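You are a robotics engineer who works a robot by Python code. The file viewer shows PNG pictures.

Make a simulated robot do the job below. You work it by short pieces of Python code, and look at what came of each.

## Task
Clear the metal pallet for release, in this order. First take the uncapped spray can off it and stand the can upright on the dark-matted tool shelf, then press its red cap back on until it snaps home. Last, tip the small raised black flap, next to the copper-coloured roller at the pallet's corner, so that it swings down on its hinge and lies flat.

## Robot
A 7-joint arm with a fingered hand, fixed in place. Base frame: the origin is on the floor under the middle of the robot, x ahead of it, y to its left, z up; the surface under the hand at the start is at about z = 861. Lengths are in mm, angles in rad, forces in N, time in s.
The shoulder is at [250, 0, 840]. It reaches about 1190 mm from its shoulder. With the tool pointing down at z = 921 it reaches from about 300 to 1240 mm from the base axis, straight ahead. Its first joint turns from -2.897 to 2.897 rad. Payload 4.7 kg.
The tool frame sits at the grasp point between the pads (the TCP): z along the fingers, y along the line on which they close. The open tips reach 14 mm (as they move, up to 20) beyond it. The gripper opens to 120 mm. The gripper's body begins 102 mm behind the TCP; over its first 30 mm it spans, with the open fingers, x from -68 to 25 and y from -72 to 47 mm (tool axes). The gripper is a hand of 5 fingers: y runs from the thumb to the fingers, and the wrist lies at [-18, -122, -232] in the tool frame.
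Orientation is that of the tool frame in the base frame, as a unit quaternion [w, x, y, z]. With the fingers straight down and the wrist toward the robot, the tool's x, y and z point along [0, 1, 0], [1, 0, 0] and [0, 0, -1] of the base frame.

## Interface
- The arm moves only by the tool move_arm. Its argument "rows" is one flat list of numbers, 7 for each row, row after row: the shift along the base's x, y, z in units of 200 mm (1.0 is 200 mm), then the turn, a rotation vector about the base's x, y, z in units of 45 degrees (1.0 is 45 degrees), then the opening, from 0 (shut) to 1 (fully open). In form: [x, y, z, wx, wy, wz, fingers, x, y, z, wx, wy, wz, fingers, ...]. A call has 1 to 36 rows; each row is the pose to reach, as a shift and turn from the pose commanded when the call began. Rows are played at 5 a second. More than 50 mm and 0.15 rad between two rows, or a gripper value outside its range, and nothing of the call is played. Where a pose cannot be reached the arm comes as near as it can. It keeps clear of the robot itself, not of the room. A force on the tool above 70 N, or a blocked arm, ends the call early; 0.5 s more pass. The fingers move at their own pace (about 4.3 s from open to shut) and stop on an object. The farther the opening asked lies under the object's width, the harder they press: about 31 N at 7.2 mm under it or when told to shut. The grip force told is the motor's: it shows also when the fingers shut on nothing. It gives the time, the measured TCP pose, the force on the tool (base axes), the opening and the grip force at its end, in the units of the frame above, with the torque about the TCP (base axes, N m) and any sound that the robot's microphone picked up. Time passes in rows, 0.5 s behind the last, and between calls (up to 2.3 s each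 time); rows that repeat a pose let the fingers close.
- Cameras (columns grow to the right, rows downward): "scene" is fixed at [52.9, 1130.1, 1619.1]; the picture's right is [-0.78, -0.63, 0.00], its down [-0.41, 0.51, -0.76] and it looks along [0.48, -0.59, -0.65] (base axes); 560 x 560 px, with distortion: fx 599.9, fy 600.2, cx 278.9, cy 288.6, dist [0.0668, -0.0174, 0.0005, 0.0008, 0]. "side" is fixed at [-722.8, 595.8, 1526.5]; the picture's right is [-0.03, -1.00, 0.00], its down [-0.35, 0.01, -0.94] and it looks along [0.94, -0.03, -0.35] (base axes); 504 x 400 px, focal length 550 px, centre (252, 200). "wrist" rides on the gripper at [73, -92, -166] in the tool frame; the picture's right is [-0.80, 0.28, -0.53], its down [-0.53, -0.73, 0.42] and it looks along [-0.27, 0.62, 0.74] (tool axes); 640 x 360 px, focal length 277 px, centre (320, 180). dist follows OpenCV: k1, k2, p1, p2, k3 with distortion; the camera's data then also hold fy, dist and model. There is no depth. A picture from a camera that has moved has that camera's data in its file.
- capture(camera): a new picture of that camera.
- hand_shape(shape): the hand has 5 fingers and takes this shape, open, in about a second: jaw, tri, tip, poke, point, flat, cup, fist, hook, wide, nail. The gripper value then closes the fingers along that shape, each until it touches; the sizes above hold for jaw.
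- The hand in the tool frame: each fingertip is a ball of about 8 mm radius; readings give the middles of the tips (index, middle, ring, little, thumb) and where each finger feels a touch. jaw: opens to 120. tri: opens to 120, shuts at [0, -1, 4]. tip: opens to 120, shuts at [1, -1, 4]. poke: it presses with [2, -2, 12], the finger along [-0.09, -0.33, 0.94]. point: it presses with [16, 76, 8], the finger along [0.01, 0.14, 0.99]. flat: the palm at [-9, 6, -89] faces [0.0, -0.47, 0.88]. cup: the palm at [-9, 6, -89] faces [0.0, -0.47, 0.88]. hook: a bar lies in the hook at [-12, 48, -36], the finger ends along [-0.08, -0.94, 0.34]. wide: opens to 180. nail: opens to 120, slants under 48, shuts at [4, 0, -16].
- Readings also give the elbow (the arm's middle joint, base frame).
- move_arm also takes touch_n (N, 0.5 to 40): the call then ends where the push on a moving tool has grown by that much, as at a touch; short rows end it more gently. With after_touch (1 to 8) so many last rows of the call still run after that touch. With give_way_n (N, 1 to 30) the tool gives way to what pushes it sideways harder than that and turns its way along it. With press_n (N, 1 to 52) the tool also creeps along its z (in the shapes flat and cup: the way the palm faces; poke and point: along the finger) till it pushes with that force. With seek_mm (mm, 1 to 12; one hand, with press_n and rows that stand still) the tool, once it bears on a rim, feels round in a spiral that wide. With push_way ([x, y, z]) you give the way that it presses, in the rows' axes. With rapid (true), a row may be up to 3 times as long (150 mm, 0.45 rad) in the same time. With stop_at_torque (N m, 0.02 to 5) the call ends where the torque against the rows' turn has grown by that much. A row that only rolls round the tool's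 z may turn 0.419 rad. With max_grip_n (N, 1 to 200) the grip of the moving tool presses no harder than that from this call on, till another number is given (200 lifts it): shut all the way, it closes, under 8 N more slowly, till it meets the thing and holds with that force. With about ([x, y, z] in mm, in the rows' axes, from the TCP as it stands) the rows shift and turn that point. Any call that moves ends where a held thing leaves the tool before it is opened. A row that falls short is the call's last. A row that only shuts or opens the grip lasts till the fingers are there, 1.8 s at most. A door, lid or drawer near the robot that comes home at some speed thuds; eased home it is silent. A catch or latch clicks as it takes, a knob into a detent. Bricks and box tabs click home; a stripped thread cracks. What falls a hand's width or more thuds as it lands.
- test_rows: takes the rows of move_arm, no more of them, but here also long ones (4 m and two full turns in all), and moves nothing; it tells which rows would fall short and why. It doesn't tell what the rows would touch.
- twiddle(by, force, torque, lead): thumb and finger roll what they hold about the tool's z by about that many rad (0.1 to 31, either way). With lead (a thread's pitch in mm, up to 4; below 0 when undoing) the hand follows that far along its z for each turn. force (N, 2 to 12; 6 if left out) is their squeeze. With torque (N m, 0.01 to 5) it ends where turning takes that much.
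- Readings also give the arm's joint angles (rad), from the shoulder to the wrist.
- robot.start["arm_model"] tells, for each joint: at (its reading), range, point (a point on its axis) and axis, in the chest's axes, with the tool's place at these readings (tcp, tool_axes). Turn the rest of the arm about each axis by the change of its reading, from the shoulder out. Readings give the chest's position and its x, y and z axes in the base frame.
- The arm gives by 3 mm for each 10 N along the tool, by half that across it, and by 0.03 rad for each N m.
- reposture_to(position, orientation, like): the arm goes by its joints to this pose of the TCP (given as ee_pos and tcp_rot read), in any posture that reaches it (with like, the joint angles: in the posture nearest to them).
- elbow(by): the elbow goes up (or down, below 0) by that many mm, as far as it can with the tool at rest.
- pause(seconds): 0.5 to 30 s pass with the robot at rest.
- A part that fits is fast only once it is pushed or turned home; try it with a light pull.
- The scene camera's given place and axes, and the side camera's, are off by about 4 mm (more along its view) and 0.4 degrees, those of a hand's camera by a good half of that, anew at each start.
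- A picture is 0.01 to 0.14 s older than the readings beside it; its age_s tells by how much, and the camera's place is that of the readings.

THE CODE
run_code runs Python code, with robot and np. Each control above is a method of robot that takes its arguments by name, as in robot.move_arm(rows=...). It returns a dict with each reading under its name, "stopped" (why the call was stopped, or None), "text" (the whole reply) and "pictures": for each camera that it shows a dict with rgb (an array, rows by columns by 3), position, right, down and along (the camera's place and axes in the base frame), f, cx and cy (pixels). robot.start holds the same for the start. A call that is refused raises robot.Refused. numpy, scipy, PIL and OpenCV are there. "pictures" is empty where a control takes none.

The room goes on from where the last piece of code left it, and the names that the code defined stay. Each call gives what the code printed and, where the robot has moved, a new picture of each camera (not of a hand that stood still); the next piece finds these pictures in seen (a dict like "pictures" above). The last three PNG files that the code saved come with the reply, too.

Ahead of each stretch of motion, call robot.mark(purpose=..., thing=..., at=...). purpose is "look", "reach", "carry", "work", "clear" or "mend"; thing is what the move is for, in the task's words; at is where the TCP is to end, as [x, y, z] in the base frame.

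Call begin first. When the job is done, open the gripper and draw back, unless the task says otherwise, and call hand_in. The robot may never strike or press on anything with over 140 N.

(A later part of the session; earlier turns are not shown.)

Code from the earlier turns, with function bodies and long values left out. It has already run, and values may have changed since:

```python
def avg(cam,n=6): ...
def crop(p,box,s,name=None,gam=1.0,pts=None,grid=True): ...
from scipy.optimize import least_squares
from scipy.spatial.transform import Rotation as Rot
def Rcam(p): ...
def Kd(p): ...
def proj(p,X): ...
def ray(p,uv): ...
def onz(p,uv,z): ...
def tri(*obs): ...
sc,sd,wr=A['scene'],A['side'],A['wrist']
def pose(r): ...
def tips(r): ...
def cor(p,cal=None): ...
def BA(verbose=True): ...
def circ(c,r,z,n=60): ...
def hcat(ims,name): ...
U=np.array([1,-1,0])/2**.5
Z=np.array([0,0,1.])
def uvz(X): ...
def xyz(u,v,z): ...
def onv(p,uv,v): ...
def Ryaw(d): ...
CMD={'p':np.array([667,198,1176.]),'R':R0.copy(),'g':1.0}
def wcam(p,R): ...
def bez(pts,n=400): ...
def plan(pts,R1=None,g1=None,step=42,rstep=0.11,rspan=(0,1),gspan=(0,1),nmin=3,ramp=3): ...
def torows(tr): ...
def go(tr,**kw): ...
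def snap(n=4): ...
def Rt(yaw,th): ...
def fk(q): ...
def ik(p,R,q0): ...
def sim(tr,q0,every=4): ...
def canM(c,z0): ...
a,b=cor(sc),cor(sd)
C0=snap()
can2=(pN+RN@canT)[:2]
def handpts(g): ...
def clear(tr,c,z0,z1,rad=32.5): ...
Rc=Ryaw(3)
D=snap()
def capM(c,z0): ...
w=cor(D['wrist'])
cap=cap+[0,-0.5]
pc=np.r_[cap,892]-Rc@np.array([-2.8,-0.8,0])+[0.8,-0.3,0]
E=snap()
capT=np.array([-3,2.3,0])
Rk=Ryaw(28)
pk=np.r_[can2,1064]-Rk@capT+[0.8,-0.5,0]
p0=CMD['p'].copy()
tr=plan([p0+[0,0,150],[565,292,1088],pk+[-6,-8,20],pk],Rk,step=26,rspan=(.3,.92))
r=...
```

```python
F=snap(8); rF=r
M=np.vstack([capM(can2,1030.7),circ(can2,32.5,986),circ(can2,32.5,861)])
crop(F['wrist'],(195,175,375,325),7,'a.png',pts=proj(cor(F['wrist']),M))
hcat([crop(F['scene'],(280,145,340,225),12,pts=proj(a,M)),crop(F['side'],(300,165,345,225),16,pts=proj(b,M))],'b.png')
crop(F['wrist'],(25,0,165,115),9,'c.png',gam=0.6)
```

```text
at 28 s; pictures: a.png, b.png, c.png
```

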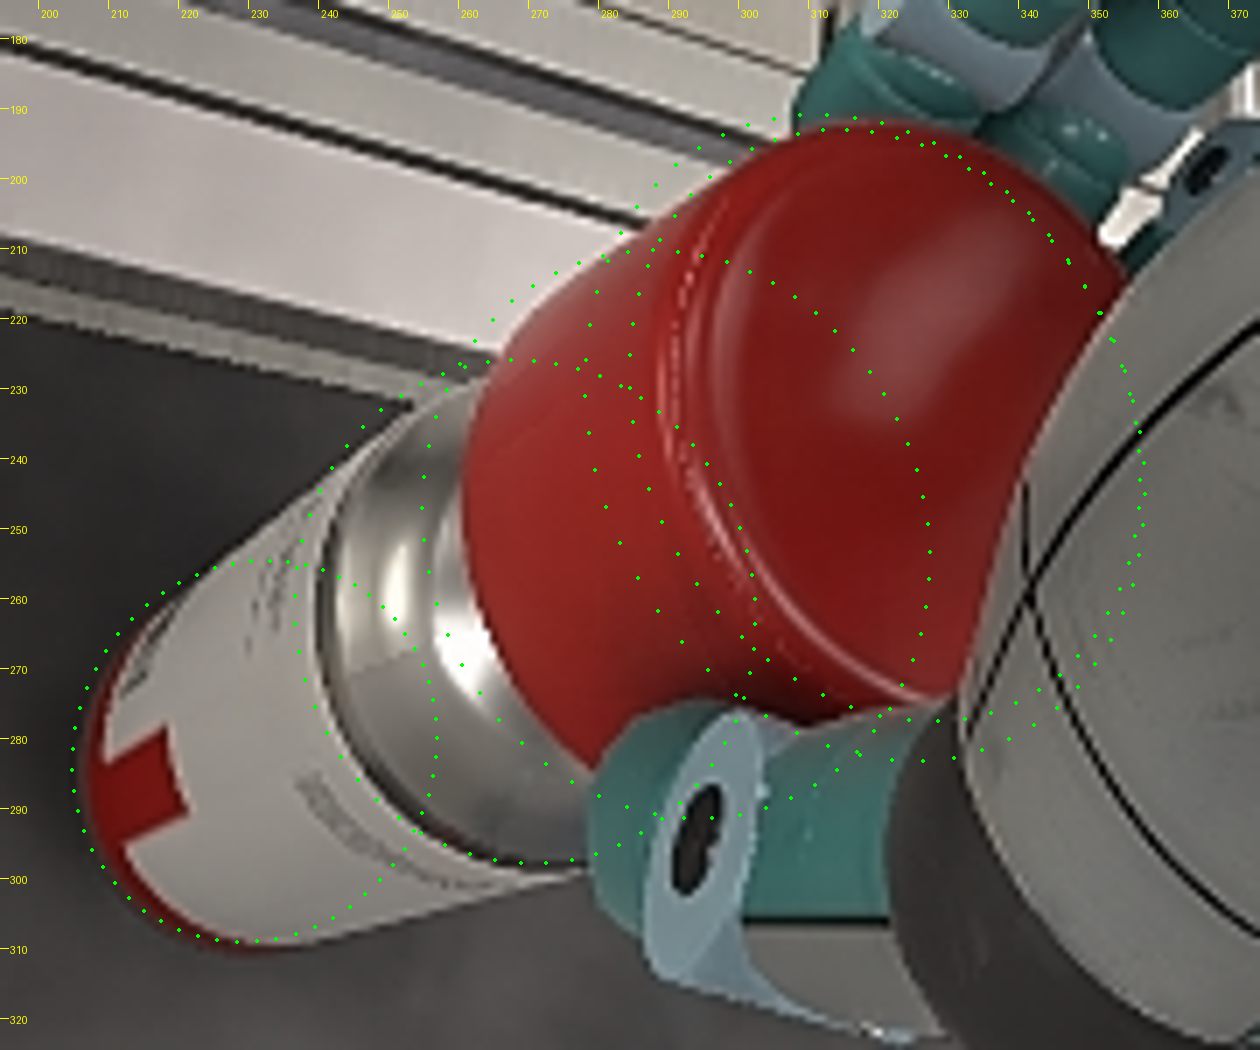

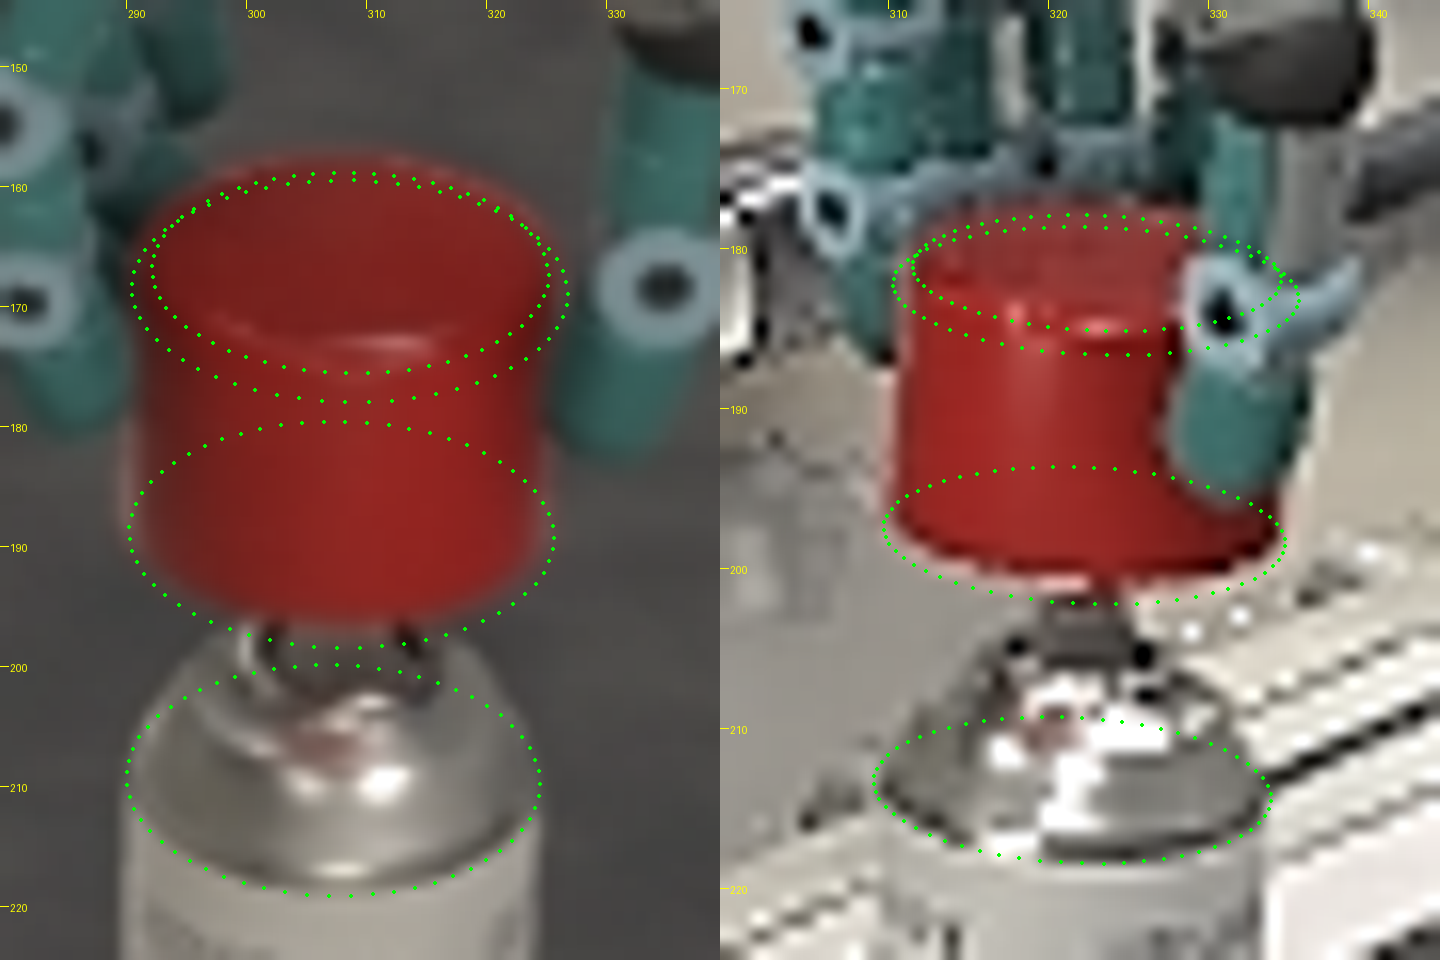

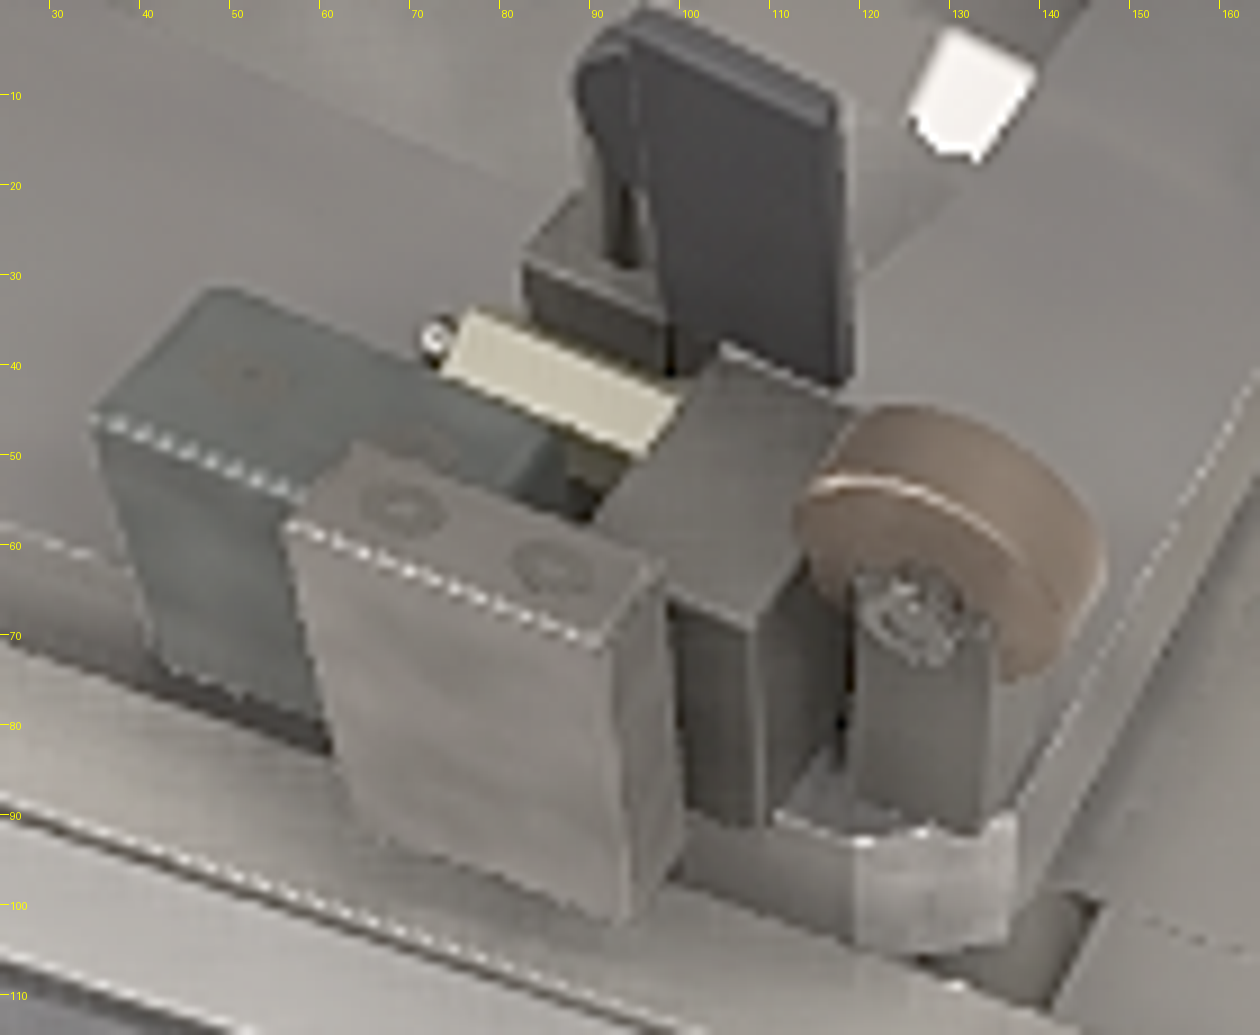

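```python
from scipy.spatial import ConvexHull
from scipy.ndimage import map_coordinates
def capmodel(x,n=90):
    c=x[:3];R=Rot.from_rotvec([x[3],x[4],0]).as_matrix();rad,h=x[5],x[6]
    return c+np.vstack([circ((0,0),rad,0,n),circ((0,0),rad,h-3,n),circ((0,0),rad-1,h-1,n),circ((0,0),rad-3,h,n)])@R.T
def hull(p,M):
    u=proj(cor(p),M); return ConvexHull(u),u
def edges(p,M,excl):
    H,u=hull(p,M); P_=u[H.vertices]; P_=np.vstack([P_,P_[:1]])
    s=np.r_[0,np.cumsum(np.linalg.norm(np.diff(P_,axis=0),axis=1))]; t=np.arange(0,s[-1],1.5 if p['cam']!='wrist' else 3)
    Q=np.c_[np.interp(t,s,P_[:,0]),np.interp(t,s,P_[:,1])]
    im=p['rgb'].astype(float); red=im[...,0]-im[...,1]; out=[]
    for q in Q:
        if excl(q): continue
        n=H.equations[np.argmax(H.equations[:,:2]@q+H.equations[:,2]),:2]
        k=np.arange(-4,4.01,.1); v=map_coordinates(red,[q[1]+k*n[1],q[0]+k*n[0]],order=1)
        if v[0]<35 or v[-1]>20: continue
        th=(v[15]+v[-1])/2; j=np.where(v>th)[0]
        if len(j): out.append(q+k[j[-1]]*n)
    return np.array(out)
def fitcap(views,x0,fixz=None):
    x=np.array(x0,float)
    for it in range(3):
        Ed=[edges(p,capmodel(x),ex) for p,ex in views]
        def f(y):
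            r=[]
            for (p,_),e in zip(views,Ed):
                H,_u=hull(p,capmodel(y)); r+=list((e@H.equations[:,:2].T+H.equations[:,2]).max(1))
            return np.array(r)
        s=least_squares(f,x,loss='soft_l1',f_scale=.3,x_scale=[1,1,1,.03,.03,1,1]);x=s.x
    print(x,np.std(s.fun),[len(e) for e in Ed]);return x
no=lambda q:False
x0=fitcap([(D['wrist'],lambda q:q[1]>280 and q[0]>283),(D['scene'],no),(sd,no)],[*cap,861,0,0,32,45])
x1=fitcap([(F['wrist'],lambda q:(q[0]>277 and q[1]>260) or (q[0]>330 and q[1]>211)),(F['scene'],no),(F['side'],lambda q:q[0]>327 and q[1]<195)],[617,358,1033,0,0,32,45])
print(can2)
# can axis from body edges and shoulder line
def canmodel(c,rad,z0=875,z1=986): return np.vstack([circ(c,rad,z0,120),circ(c,rad,z1,120)])
def sideedges(p,c,rad,zs,sides=(1,-1)):
    w=cor(p); v=c-w['position'][:2]; L=np.linalg.norm(v); v/=L; n=np.array([-v[1],v[0]]); g=p['rgb'].astype(float).mean(2); out=[]
    for sg in sides:
        e=c+rad*(sg*n*np.sqrt(1-(rad/L)**2)-v*rad/L)
        for z in zs:
            q,q2=proj(w,[[*e,z],[*e,z+1]]); t=(q2-q)/np.linalg.norm(q2-q); m=np.array([-t[1],t[0]])
            k=np.arange(-3,3.01,.1); val=map_coordinates(g,[q[1]+k*m[1],q[0]+k*m[0]],order=3); dv=np.abs(np.gradient(val))
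            if dv.max()>1.5: out.append(q+k[dv.argmax()]*m)
    return np.array(out)
vw=[(D['wrist'],np.arange(890,950,4)),(E['wrist'],np.arange(890,940,4)),(F['wrist'],np.arange(900,970,4)),(F['scene'],np.arange(900,975,4)),(F['side'],np.arange(900,975,4))]
Ed=[sideedges(p,can2,32.5,zs) for p,zs in vw]
def f(y,split=False):
    r=[]
    for (p,_),e in zip(vw,Ed):
        H,_u=hull(p,canmodel(y[:2],y[2])); r.append((e@H.equations[:,:2].T+H.equations[:,2]).max(1))
    return r if split else np.concatenate(r)
s=least_squares(f,[*can2,32.5],loss='soft_l1',f_scale=.3);print(s.x)
for q in f(s.x,True): print(q.round(1))
can3=s.x[:2]
```

```text
[543.301 262.727 859.429   0.022   0.035  31.727  45.968] 0.2348906531156208 [77, 77, 60]
[ 618.789  358.944 1031.2      0.038    0.034   31.553   46.891] 0.24769559998582405 [57, 86, 41]
[616.549 360.285]
[617.022 359.486  32.4  ]
[ 0.2  0.1  0.3  0.3  0.5  0.5  0.6  0.6  0.6  0.7  0.9  0.6  0.6 -0.3 -0.3 -0.4 -0.4 -0.5 -0.5 -0.4 -0.5 -0.5 -0.4 -0.4 -0.3 -0.4 -0.2 -0.5 -0.4]
[ 0.  -0.6 -0.2  0.1 -0.1 -0.1  4.6 -0.1 -0.5 -0.1 -0.1 -1.  -0.   0.  -0.1  0.   0.1  0.1  0.1  0.2  0.2  0.1  0.1  0.2  0.2]
[-1.2 -1.2 -1.2 -1.3 -1.4 -1.3 -1.3 -1.2 -1.4 -1.3 -1.2 -1.3 -1.5 -1.5 -1.4 -1.4 -1.4 -1.6  1.7  1.4  1.4  1.7  1.5  1.5  1.7  1.6  1.5  1.8  1.4
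  1.6  1.8 -3.4 -2.1 -1.9 -1.5  0. ]
[-0.1 -0.1  0.   0.1  0.3  0.3  0.3  0.3  0.3  0.3  0.3  0.3  0.3  0.4  0.4  0.4  0.5  0.4  0.2  0.   0.  -0.1 -0.1 -0.2 -0.2  0.1  0.2  0.1  0.1
  0.1  0.  -0.1 -0.1  0.1  0.5  0.3 -0.1  0.1]
[-0.2  0.1  1.1 -0.1  0.   0.   0.1  3.3  3.3  1.4  0.   3.3  1.3  1.7  0.4  3.3  1.6  1.7 -0.3 -0.  -0.1 -0.1 -0.2 -0.3 -0.3 -0.4 -0.5 -0.4  1.2
  2.8  0.3  0.2  1.1 -0.1 -0.2 -0.2 -0.3 -0.2]
at 28 s; pictures: none, as the robot has not moved
```

```python
p0=CMD['p'].copy(); dx=np.array([-1.0,0.9,0])
tr=plan([p0+dx-Z*15,p0+dx-Z*50],step=5,ramp=1)
r=go(tr,touch_n=4,max_grip_n=31)
H_=snap(); rH=r
M=np.vstack([capM(can3,986),circ(can3,32.5,861)])
crop(H_['wrist'],(195,175,375,325),6,'a.png')
hcat([crop(H_['scene'],(280,165,340,245),12,pts=proj(a,M)),crop(H_['side'],(300,180,345,240),16,pts=proj(b,M))],'b.png')
```

```text
t: 30.9
ee_pos: [611.5, 362.0, 1022.5]
tcp_rot: [-0.001, 0.516, 0.857, 0.002]
contact_force: [0.2, -1.0, 2.0]
wrist_torque: [-0.06, 0.0, 0.02]
opening: 54.2
grasp_force: 23.2
shape: jaw
fingertips: [[7.8, 37.9, 4.7], [-13.1, 38.4, 5.3], [-31.7, 30.8, -0.1], [-50.6, 34.7, -14.5], [0.4, -37.5, 4.5]]
touch: [[5.6, 32.8, 4.8], [-12.6, 32.7, 5.1], -, -, [-0.5, -31.0, 4.3]]
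joint angles: [-0.831, -0.304, 0.267, 1.85, -0.305, 0.731, 0.511]
elbow: [225.9, -29.6, 1315.8]
joints allow a turn about the tool's z of: [2.443, -2.967]
chest position: [249.9, -0.3, 838.7]
chest axes: [[1.0, 0.0, -0.0001], [0.0, 1.0, 0.0], [0.0001, 0.0, 1.0]]
stopped in row 12: the force on the tool changed by as much as was asked; the commanded pose now lies on the row's line, as far along as the tool got
at 31 s; pictures: scene, wrist, side, a.png, b.png
```

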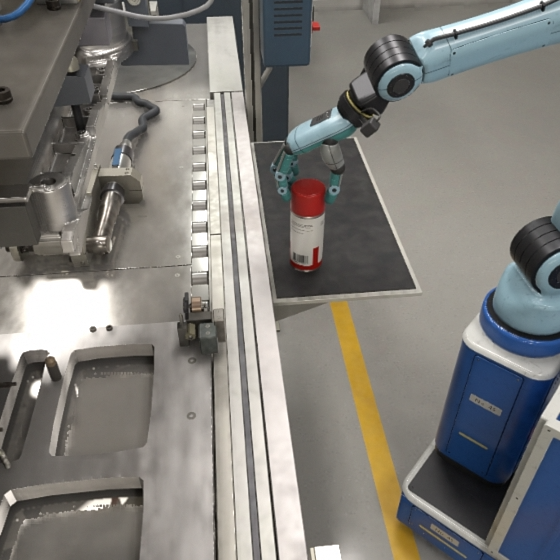

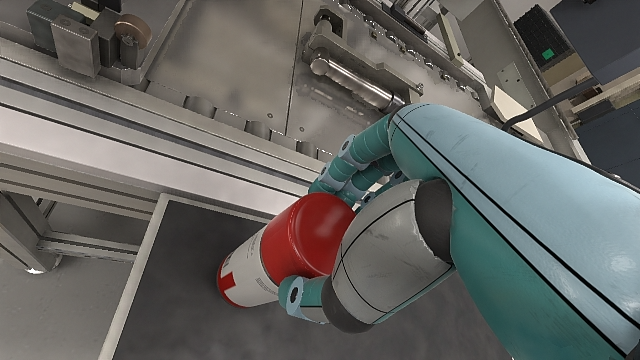

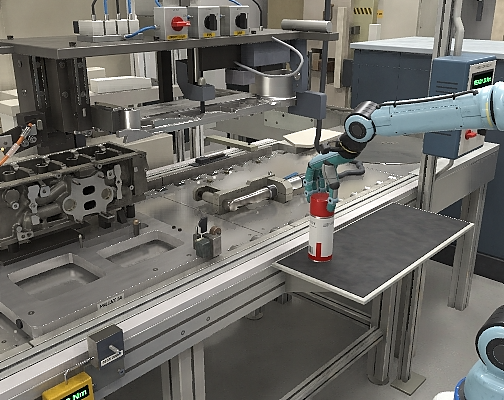

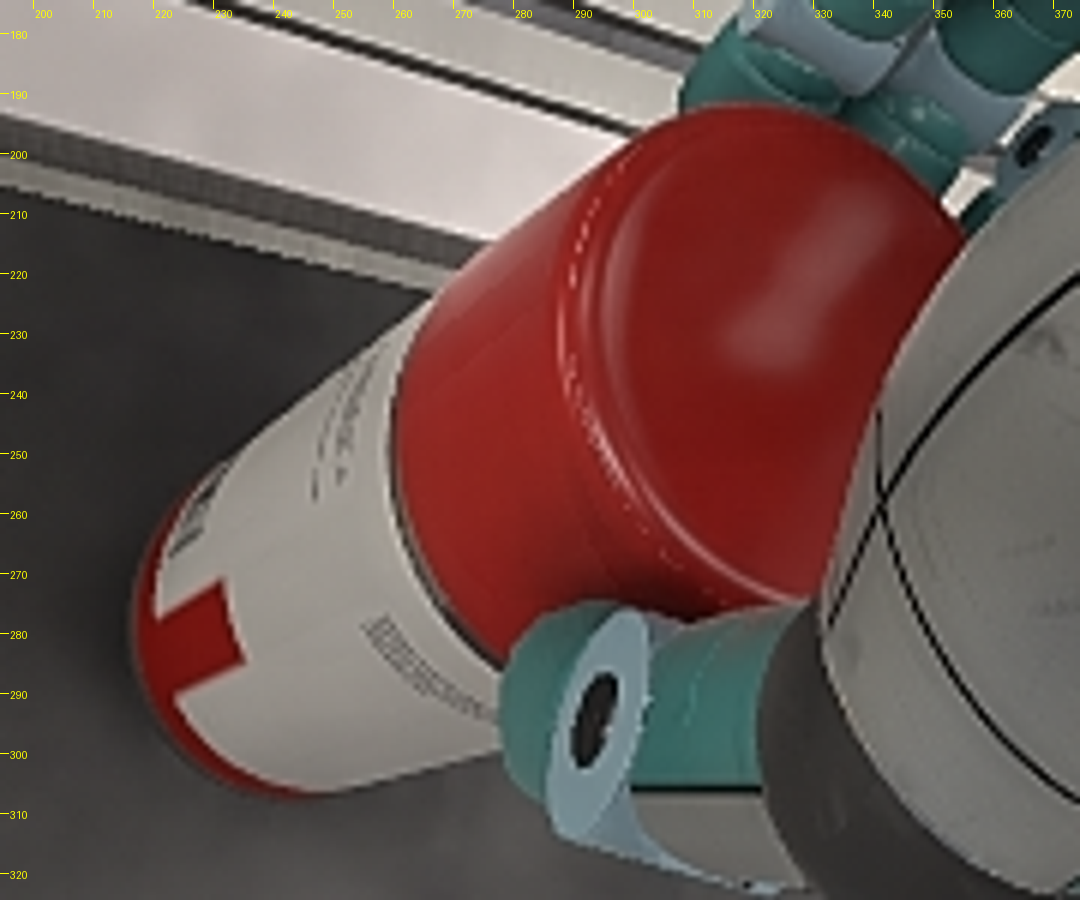

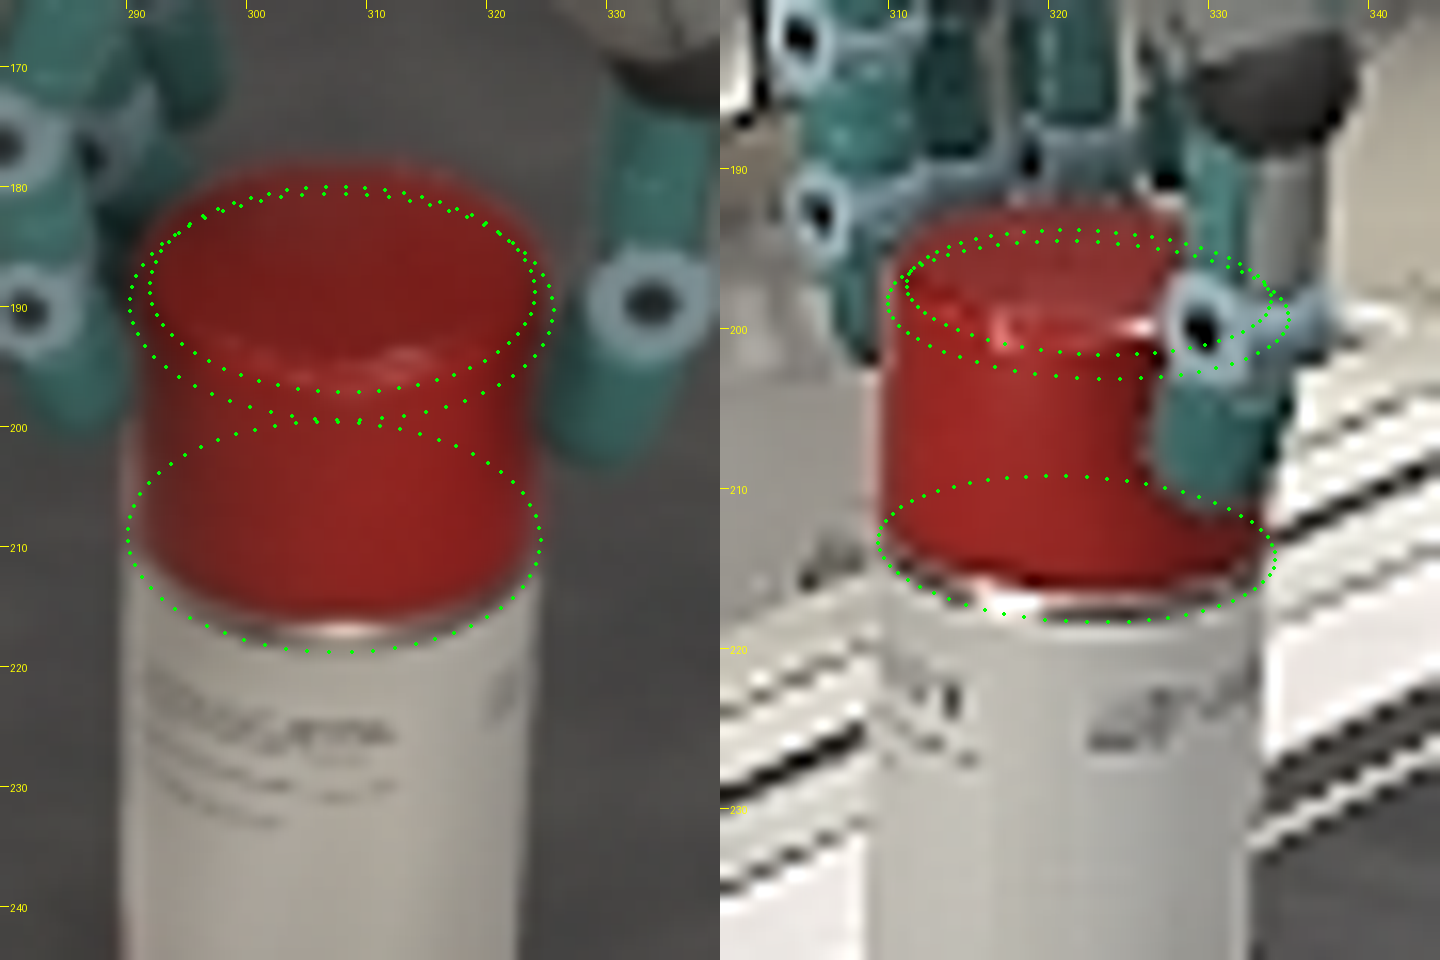

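```python
p0=CMD['p'].copy()
robot.mark(purpose='work',thing='red cap',at=(p0-Z*4).tolist())
r=go([(p0,Rk,0.38)]*8,press_n=28)
I=snap(); rI=r
crop(I['wrist'],(195,175,375,325),6,'a.png')
hcat([crop(I['scene'],(280,165,340,245),12,pts=proj(a,M)),crop(I['side'],(300,180,345,240),16,pts=proj(b,M))],'b.png')
```

```text
t: 33.5
ee_pos: [613.4, 362.9, 1019.9]
tcp_rot: [0.001, 0.516, 0.857, 0.009]
contact_force: [-1.5, -2.0, 26.9]
mean force: [-1.58, -2.16, 26.98]
wrist_torque: [-0.02, -0.03, 0.03]
opening: 53.1
grasp_force: 30.5
shape: jaw
fingertips: [[7.8, 37.9, 4.7], [-14.1, 37.6, 3.9], [-32.9, 28.7, -0.2], [-50.5, 31.5, -15.3], [-0.6, -36.3, 2.3]]
touch: [[6.1, 32.5, 5.5], [-12.3, 33.0, 3.6], [-29.4, 23.3, -0.1], -, [-1.3, -30.9, 2.9]]
joint angles: [-0.833, -0.311, 0.274, 1.861, -0.318, 0.709, 0.525]
elbow: [223.9, -29.9, 1319.7]
joints allow a turn about the tool's z of: [2.618, -3.316]
chest position: [249.5, -0.6, 838.9]
chest axes: [[1.0, 0.0, 0.0006], [0.0, 1.0, 0.0004], [-0.0006, -0.0004, 1.0]]
heard: snap
at 33 s; pictures: scene, wrist, side, a.png, b.png
```

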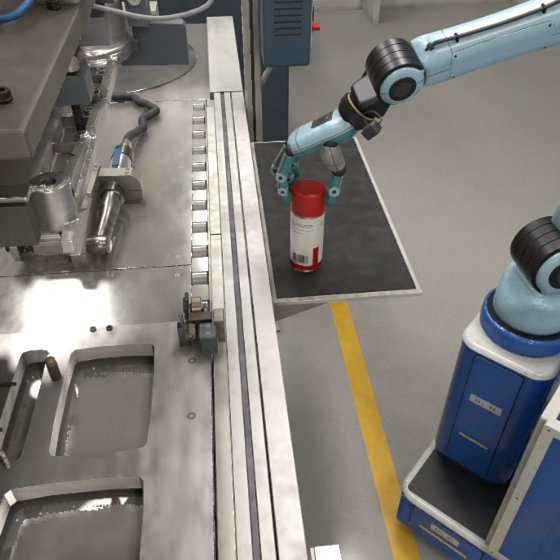

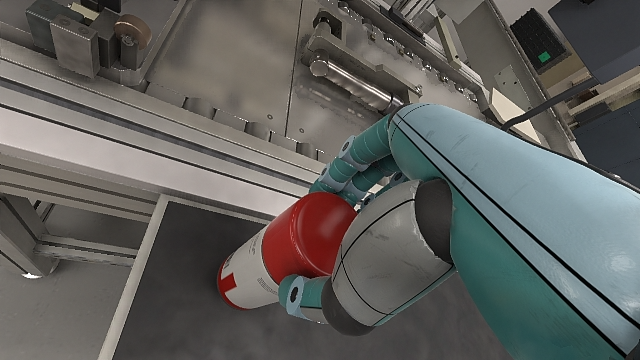

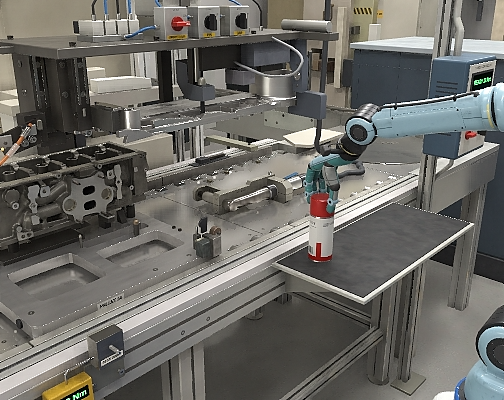

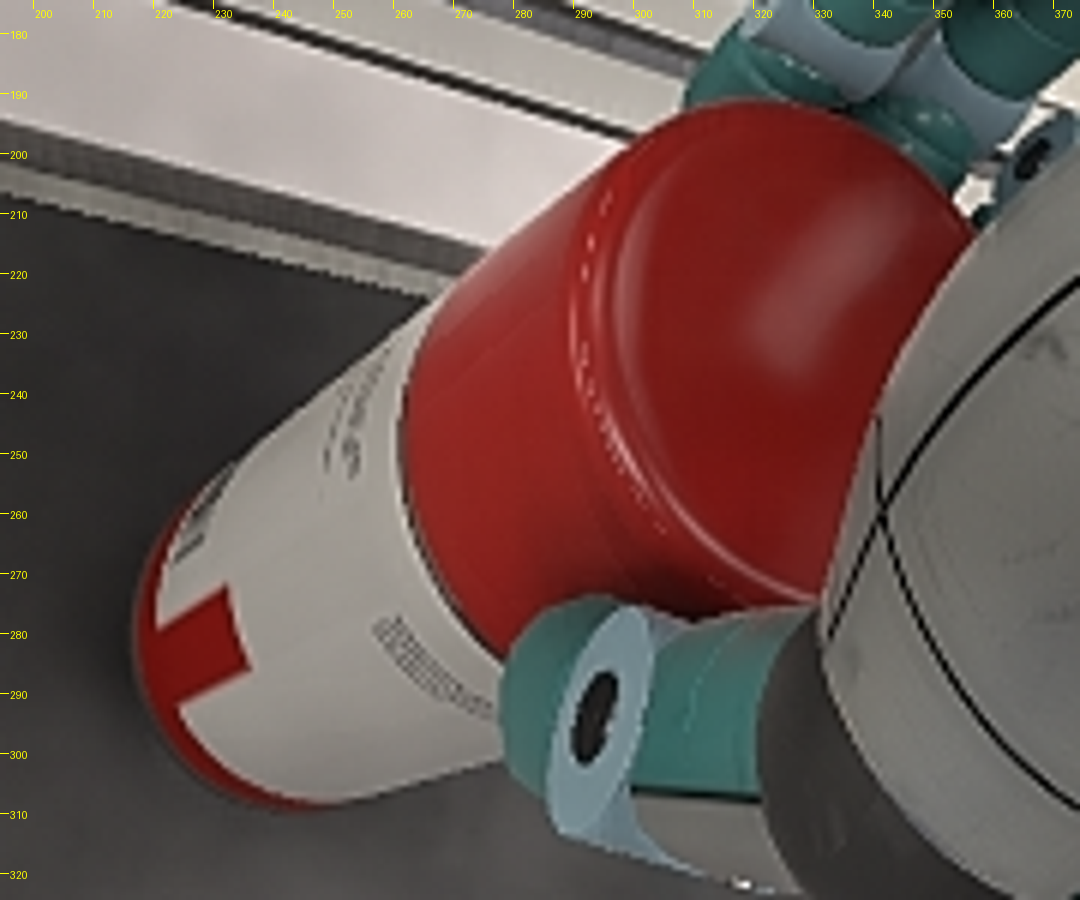

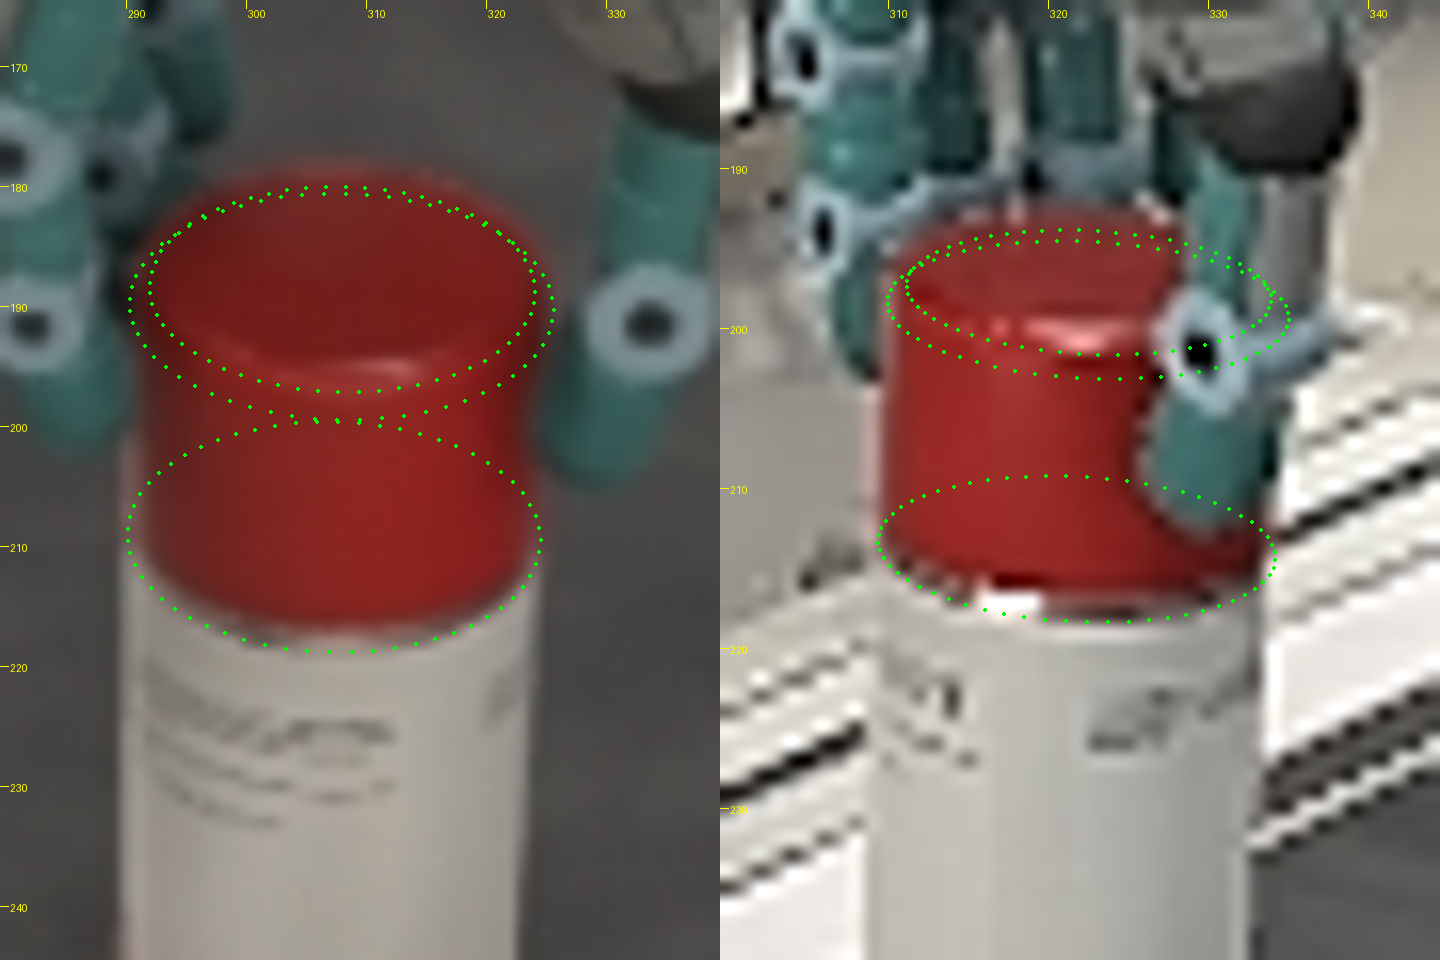

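```python
p0=CMD['p'].copy()
robot.mark(purpose='work',thing='red cap',at=(p0+Z*4).tolist())
r=go([(p0+Z*z,Rk,0.38) for z in (4,8,12,12,12)])
```

```text
t: 34.6
ee_pos: [613.2, 362.3, 1020.9]
tcp_rot: [0.001, 0.515, 0.857, 0.005]
contact_force: [1.7, 1.2, 7.9]
mean force: [0.22, 1.34, 8.27]
wrist_torque: [0.04, -0.1, -0.01]
opening: 52.2
grasp_force: 29.8
shape: jaw
fingertips: [[7.8, 37.9, 4.7], [-14.0, 38.0, 4.5], [-32.8, 29.5, 0.6], [-50.5, 31.5, -15.3], [0.6, -36.8, 2.7]]
touch: [[5.7, 32.6, 5.2], [-11.3, 33.6, 5.1], [-28.9, 24.3, 0.6], -, [-0.6, -30.7, 2.7]]
joint angles: [-0.831, -0.309, 0.272, 1.859, -0.311, 0.717, 0.517]
elbow: [222.3, -28.5, 1315.6]
joints allow a turn about the tool's z of: [2.443, -3.142]
chest position: [249.9, -0.3, 838.7]
chest axes: [[1.0, 0.0001, 0.0], [-0.0001, 1.0, 0.0], [0.0, 0.0, 1.0]]
at 35 s; pictures: scene, wrist, side
```

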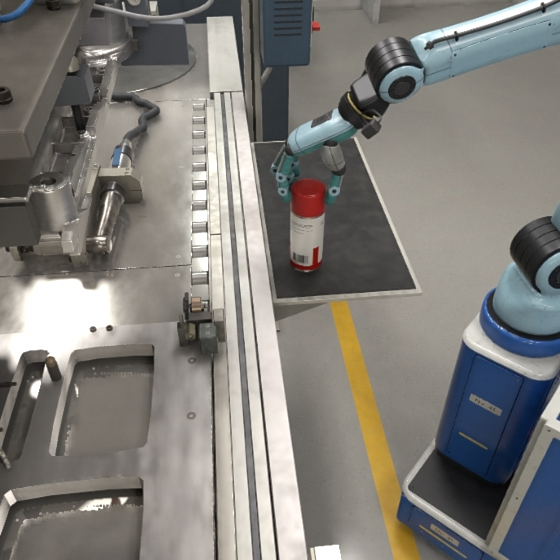

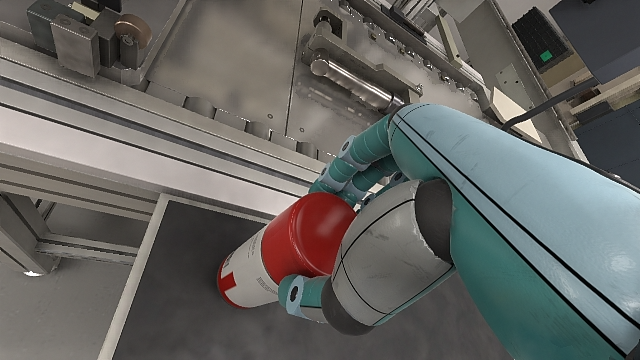

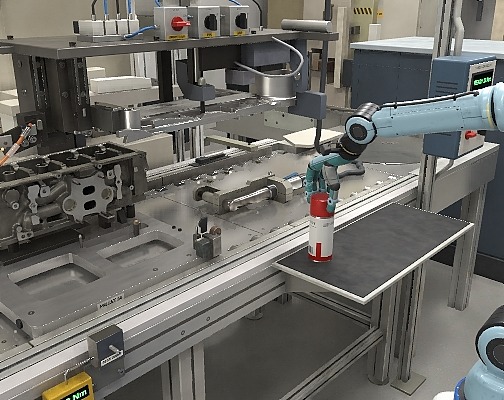

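```python
p0=CMD['p'].copy()
r=go([(p0+Z*z,Rk,0.38) for z in (4,8,11,11,11)])
```

```text
t: 35.7
ee_pos: [612.5, 361.3, 1026.5]
tcp_rot: [-0.002, 0.516, 0.857, 0.002]
contact_force: [0.3, -0.1, -3.8]
mean force: [0.22, 0.24, -3.27]
wrist_torque: [0.0, -0.02, 0.01]
opening: 51.8
grasp_force: 26.0
shape: jaw
fingertips: [[7.8, 37.9, 4.7], [-12.8, 38.1, 5.3], [-32.8, 29.5, 0.6], [-50.5, 31.5, -15.3], [0.6, -36.8, 2.7]]
touch: [[6.8, 33.1, 4.8], [-12.2, 33.0, 5.2], [-28.2, 23.0, -0.5], -, [-1.0, -30.9, 3.2]]
joint angles: [-0.831, -0.305, 0.265, 1.848, -0.302, 0.738, 0.506]
elbow: [222.2, -30.2, 1315.5]
joints allow a turn about the tool's z of: [2.443, -2.967]
chest position: [250.0, -0.2, 838.7]
chest axes: [[1.0, 0.0, -0.0002], [0.0, 1.0, -0.0001], [0.0002, 0.0001, 1.0]]
at 36 s; pictures: scene, wrist, side
```

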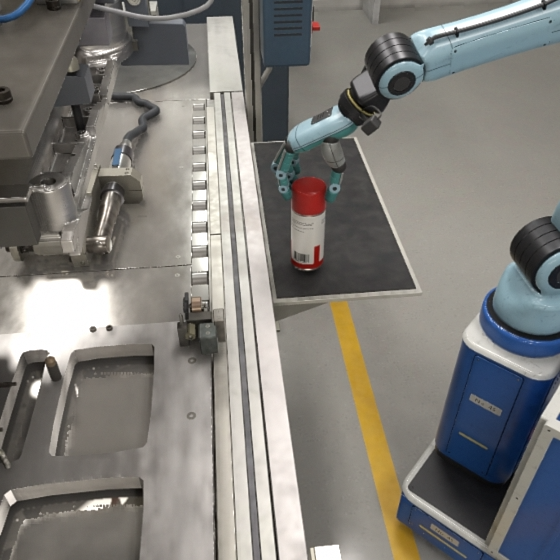

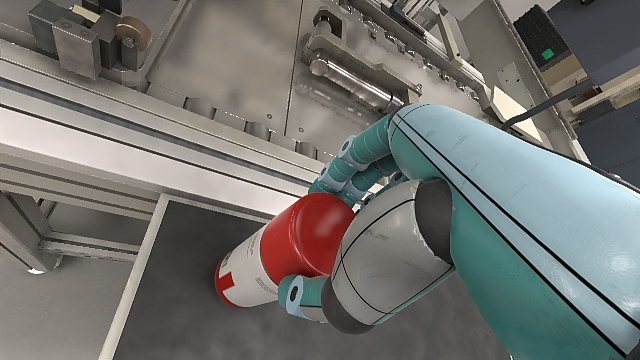

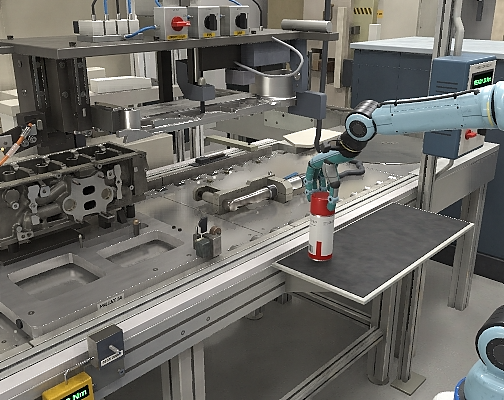

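```python
w=cor(F['wrist'])
def T3(n,*o):
    Y,e=tri(*o); print(n,uvz(Y).round(1),[x.tolist() for x in e]); return Y
T3('flap top +u',(w,(117,11.7)),(a,(186.1,292)),(b,(205.7,216.7)))
T3('grey blk top -u front',(w,(56,57.5)),(a,(223,320.5)),(b,(212.5,239.3)))
T3('grey blk top +u front',(w,(91.5,71.3)),(a,(222.7,308.3)),(b,(220.5,235.3)))
T3('green top -u front',(w,(34.5,45.7)),(a,(215.5,337.5)),(b,(202,244.3)))
T3('dark blk +u front',(w,(108,69)),(a,(211,311)))
T3('pin base',(w,(93.8,28)),(a,(181.3,324.5)),(b,(196.3,234)))
for n,q in [('ftl',(94.5,4.3)),('ftr',(116.3,13.5)),('fbr',(117,42.5)),('fbl',(99,36)),('line l',(104.5,38)),('line r',(116,43)),('disk l',(88.5,9.5)),('disk top',(93,3)),('disk bot',(95,19))]:
    print(n,uvz(onv(w,q,914)).round(1))
for n,q,z in [('dark',(104.5,38),937),('dark',(120,45),937),('lb',(82.5,28.5),932),('lb',(98.5,34.5),932),('ylw',(77,34),937),('ylw',(100,44),937)]:
    print(n,uvz(onz(w,q,z)).round(1))
crop(sc,(170,285,230,355),16,'a.png',0.6)
crop(F['wrist'],(70,0,140,60),16,'b.png',0.5)
hcat([crop(H_['wrist'],(50,0,160,80),8,gam=0.5),crop(C0['wrist'],(0,100,80,270),5,gam=0.5)],'c.png')
```

```text
flap top +u [-21.9 918.  976.7] [[-1.5, 0.8], [-1.1, 0.2], [0.5, -0.4]]
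grey blk top -u front [-54.1 861.2 938.7] [[-0.9, 1.2], [-0.6, -0.2], [-0.1, -0.2]]
grey blk top +u front [-25.  861.  939.5] [[-1.3, 0.5], [-0.8, -0.5], [0.1, 0.1]]
green top -u front [-78.8 874.9 927.5] [[-1.3, 0.9], [-0.7, -0.9], [-0.2, 0.2]]
dark blk +u front [-17.9 881.  928.7] [[-1.1, 0.9], [-0.7, -0.5]]
pin base [-48.6 929.3 931.1] [[-0.7, 0.6], [-0.5, -0.1], [0.1, -0.1]]
ftl [-38.6 914.  978.1]
ftr [-19.7 914.  979.4]
fbr [-19.6 914.  941.2]
fbl [-36.8 914.  939.3]
line l [-31.6 914.  939.9]
line r [-20.6 914.  939.9]
disk l [-44.4 914.  968.4]
disk top [-39.9 914.  978.8]
disk bot [-39.3 914.  960.1]
dark [-32.8 916.9 937. ]
dark [-17.5 916.5 937. ]
lb [-55.6 921.8 932. ]
lb [-41.1 923.2 932. ]
ylw [-53.9 905.8 937. ]
ylw [-32.9 905.5 937. ]
at 36 s; pictures: a.png, b.png, c.png
```

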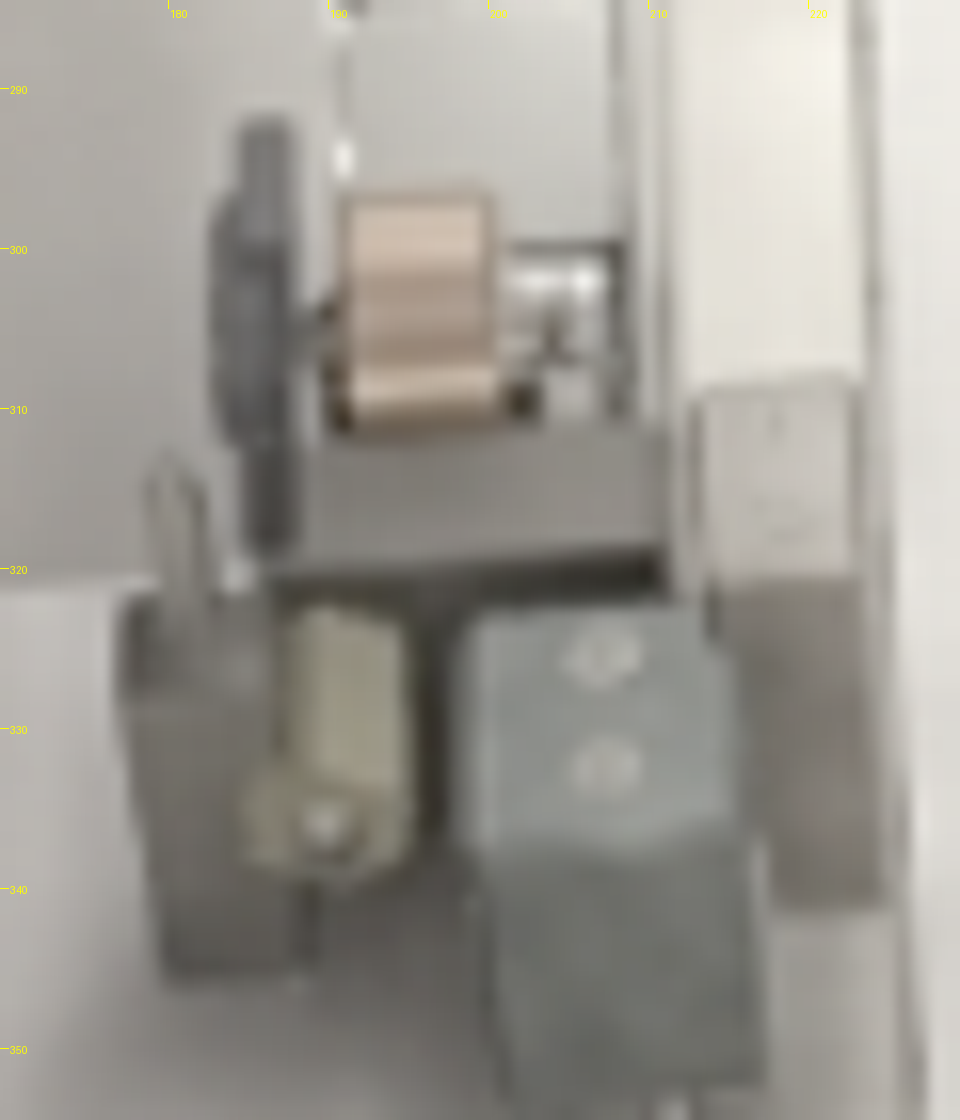

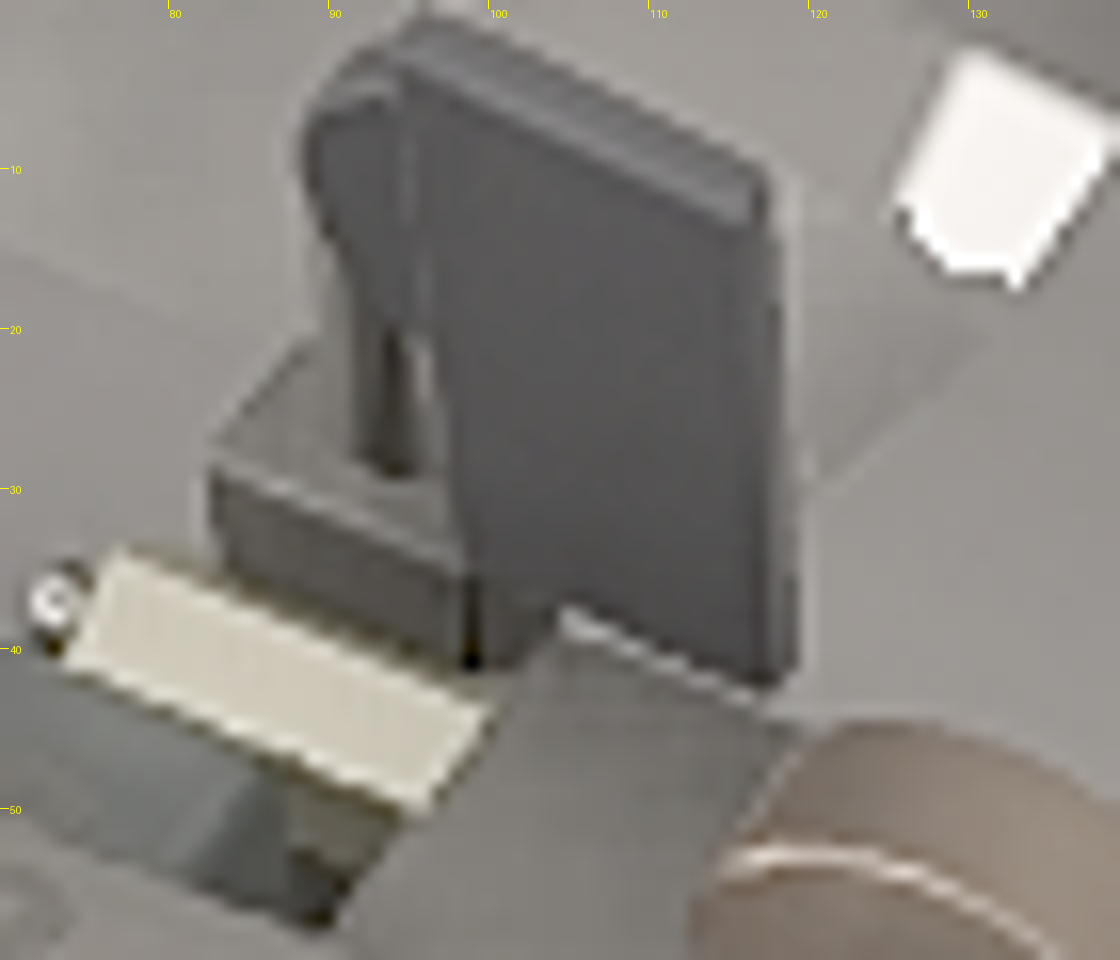

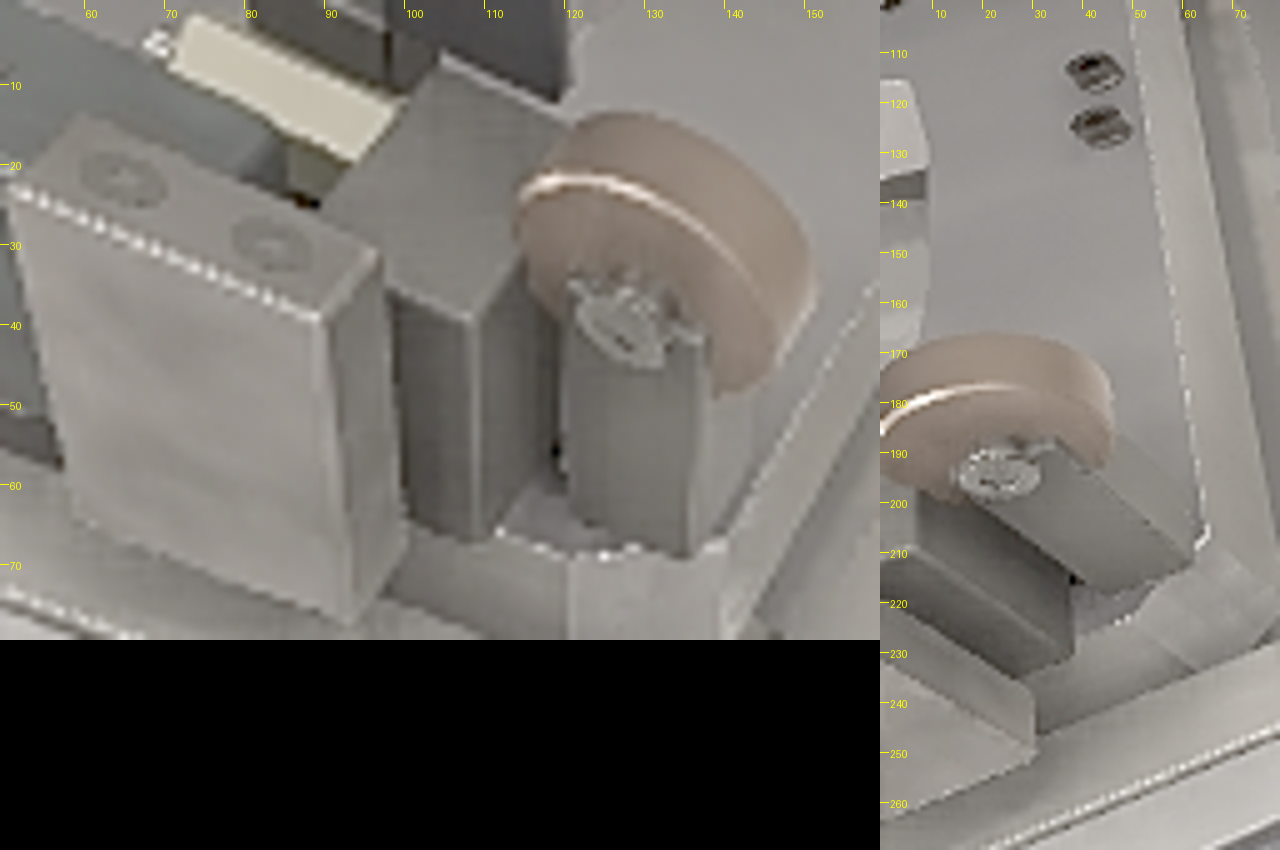

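```python
def flapM(ang,v0=919.5,z0=938,u0=-41,u1=-22,L=40,t=2.5):
    e=np.array([0,-np.cos(ang),np.sin(ang)]);n=np.array([0,np.sin(ang),np.cos(ang)]);o=[]
    for u in (u0,u1):
        for s in(-t,t):
            for l in np.linspace(0,L,11): o.append(np.array([u,v0,z0])+l*e+s*n)
    for u in np.linspace(u0,u1,6):
        for s in(-t,t): o.append(np.array([u,v0,z0])+L*e+s*n)
    return np.array([xyz(*q) for q in o])
ims=[crop(sc,(172,285,200,328),20,gam=.6,pts=proj(a,flapM(an))) for an in (np.pi/2,1.5)]
hcat(ims,'a.png')
ims=[crop(F['wrist'],(82,0,126,50),16,gam=.6,pts=proj(w,flapM(an))+[1,-.7]) for an in (np.pi/2,1.5)]
hcat(ims,'b.png')
def onu(p,uv,u):
    r=ray(p,uv); return p['position']+r*(u-p['position']@U)/(r@U)
print(uvz(onu(a,(186.1,300),-41)),uvz(onu(a,(186.4,318.7),-41)),uvz(onu(a,(180.3,314),-48.6)),uvz(onu(a,(181.4,324),-48.6)))
```

```text
[-41.    916.041 976.656] [-41.    919.803 935.715] [-48.6   927.495 954.264] [-48.6   928.174 931.876]
at 36 s; pictures: a.png, b.png
```

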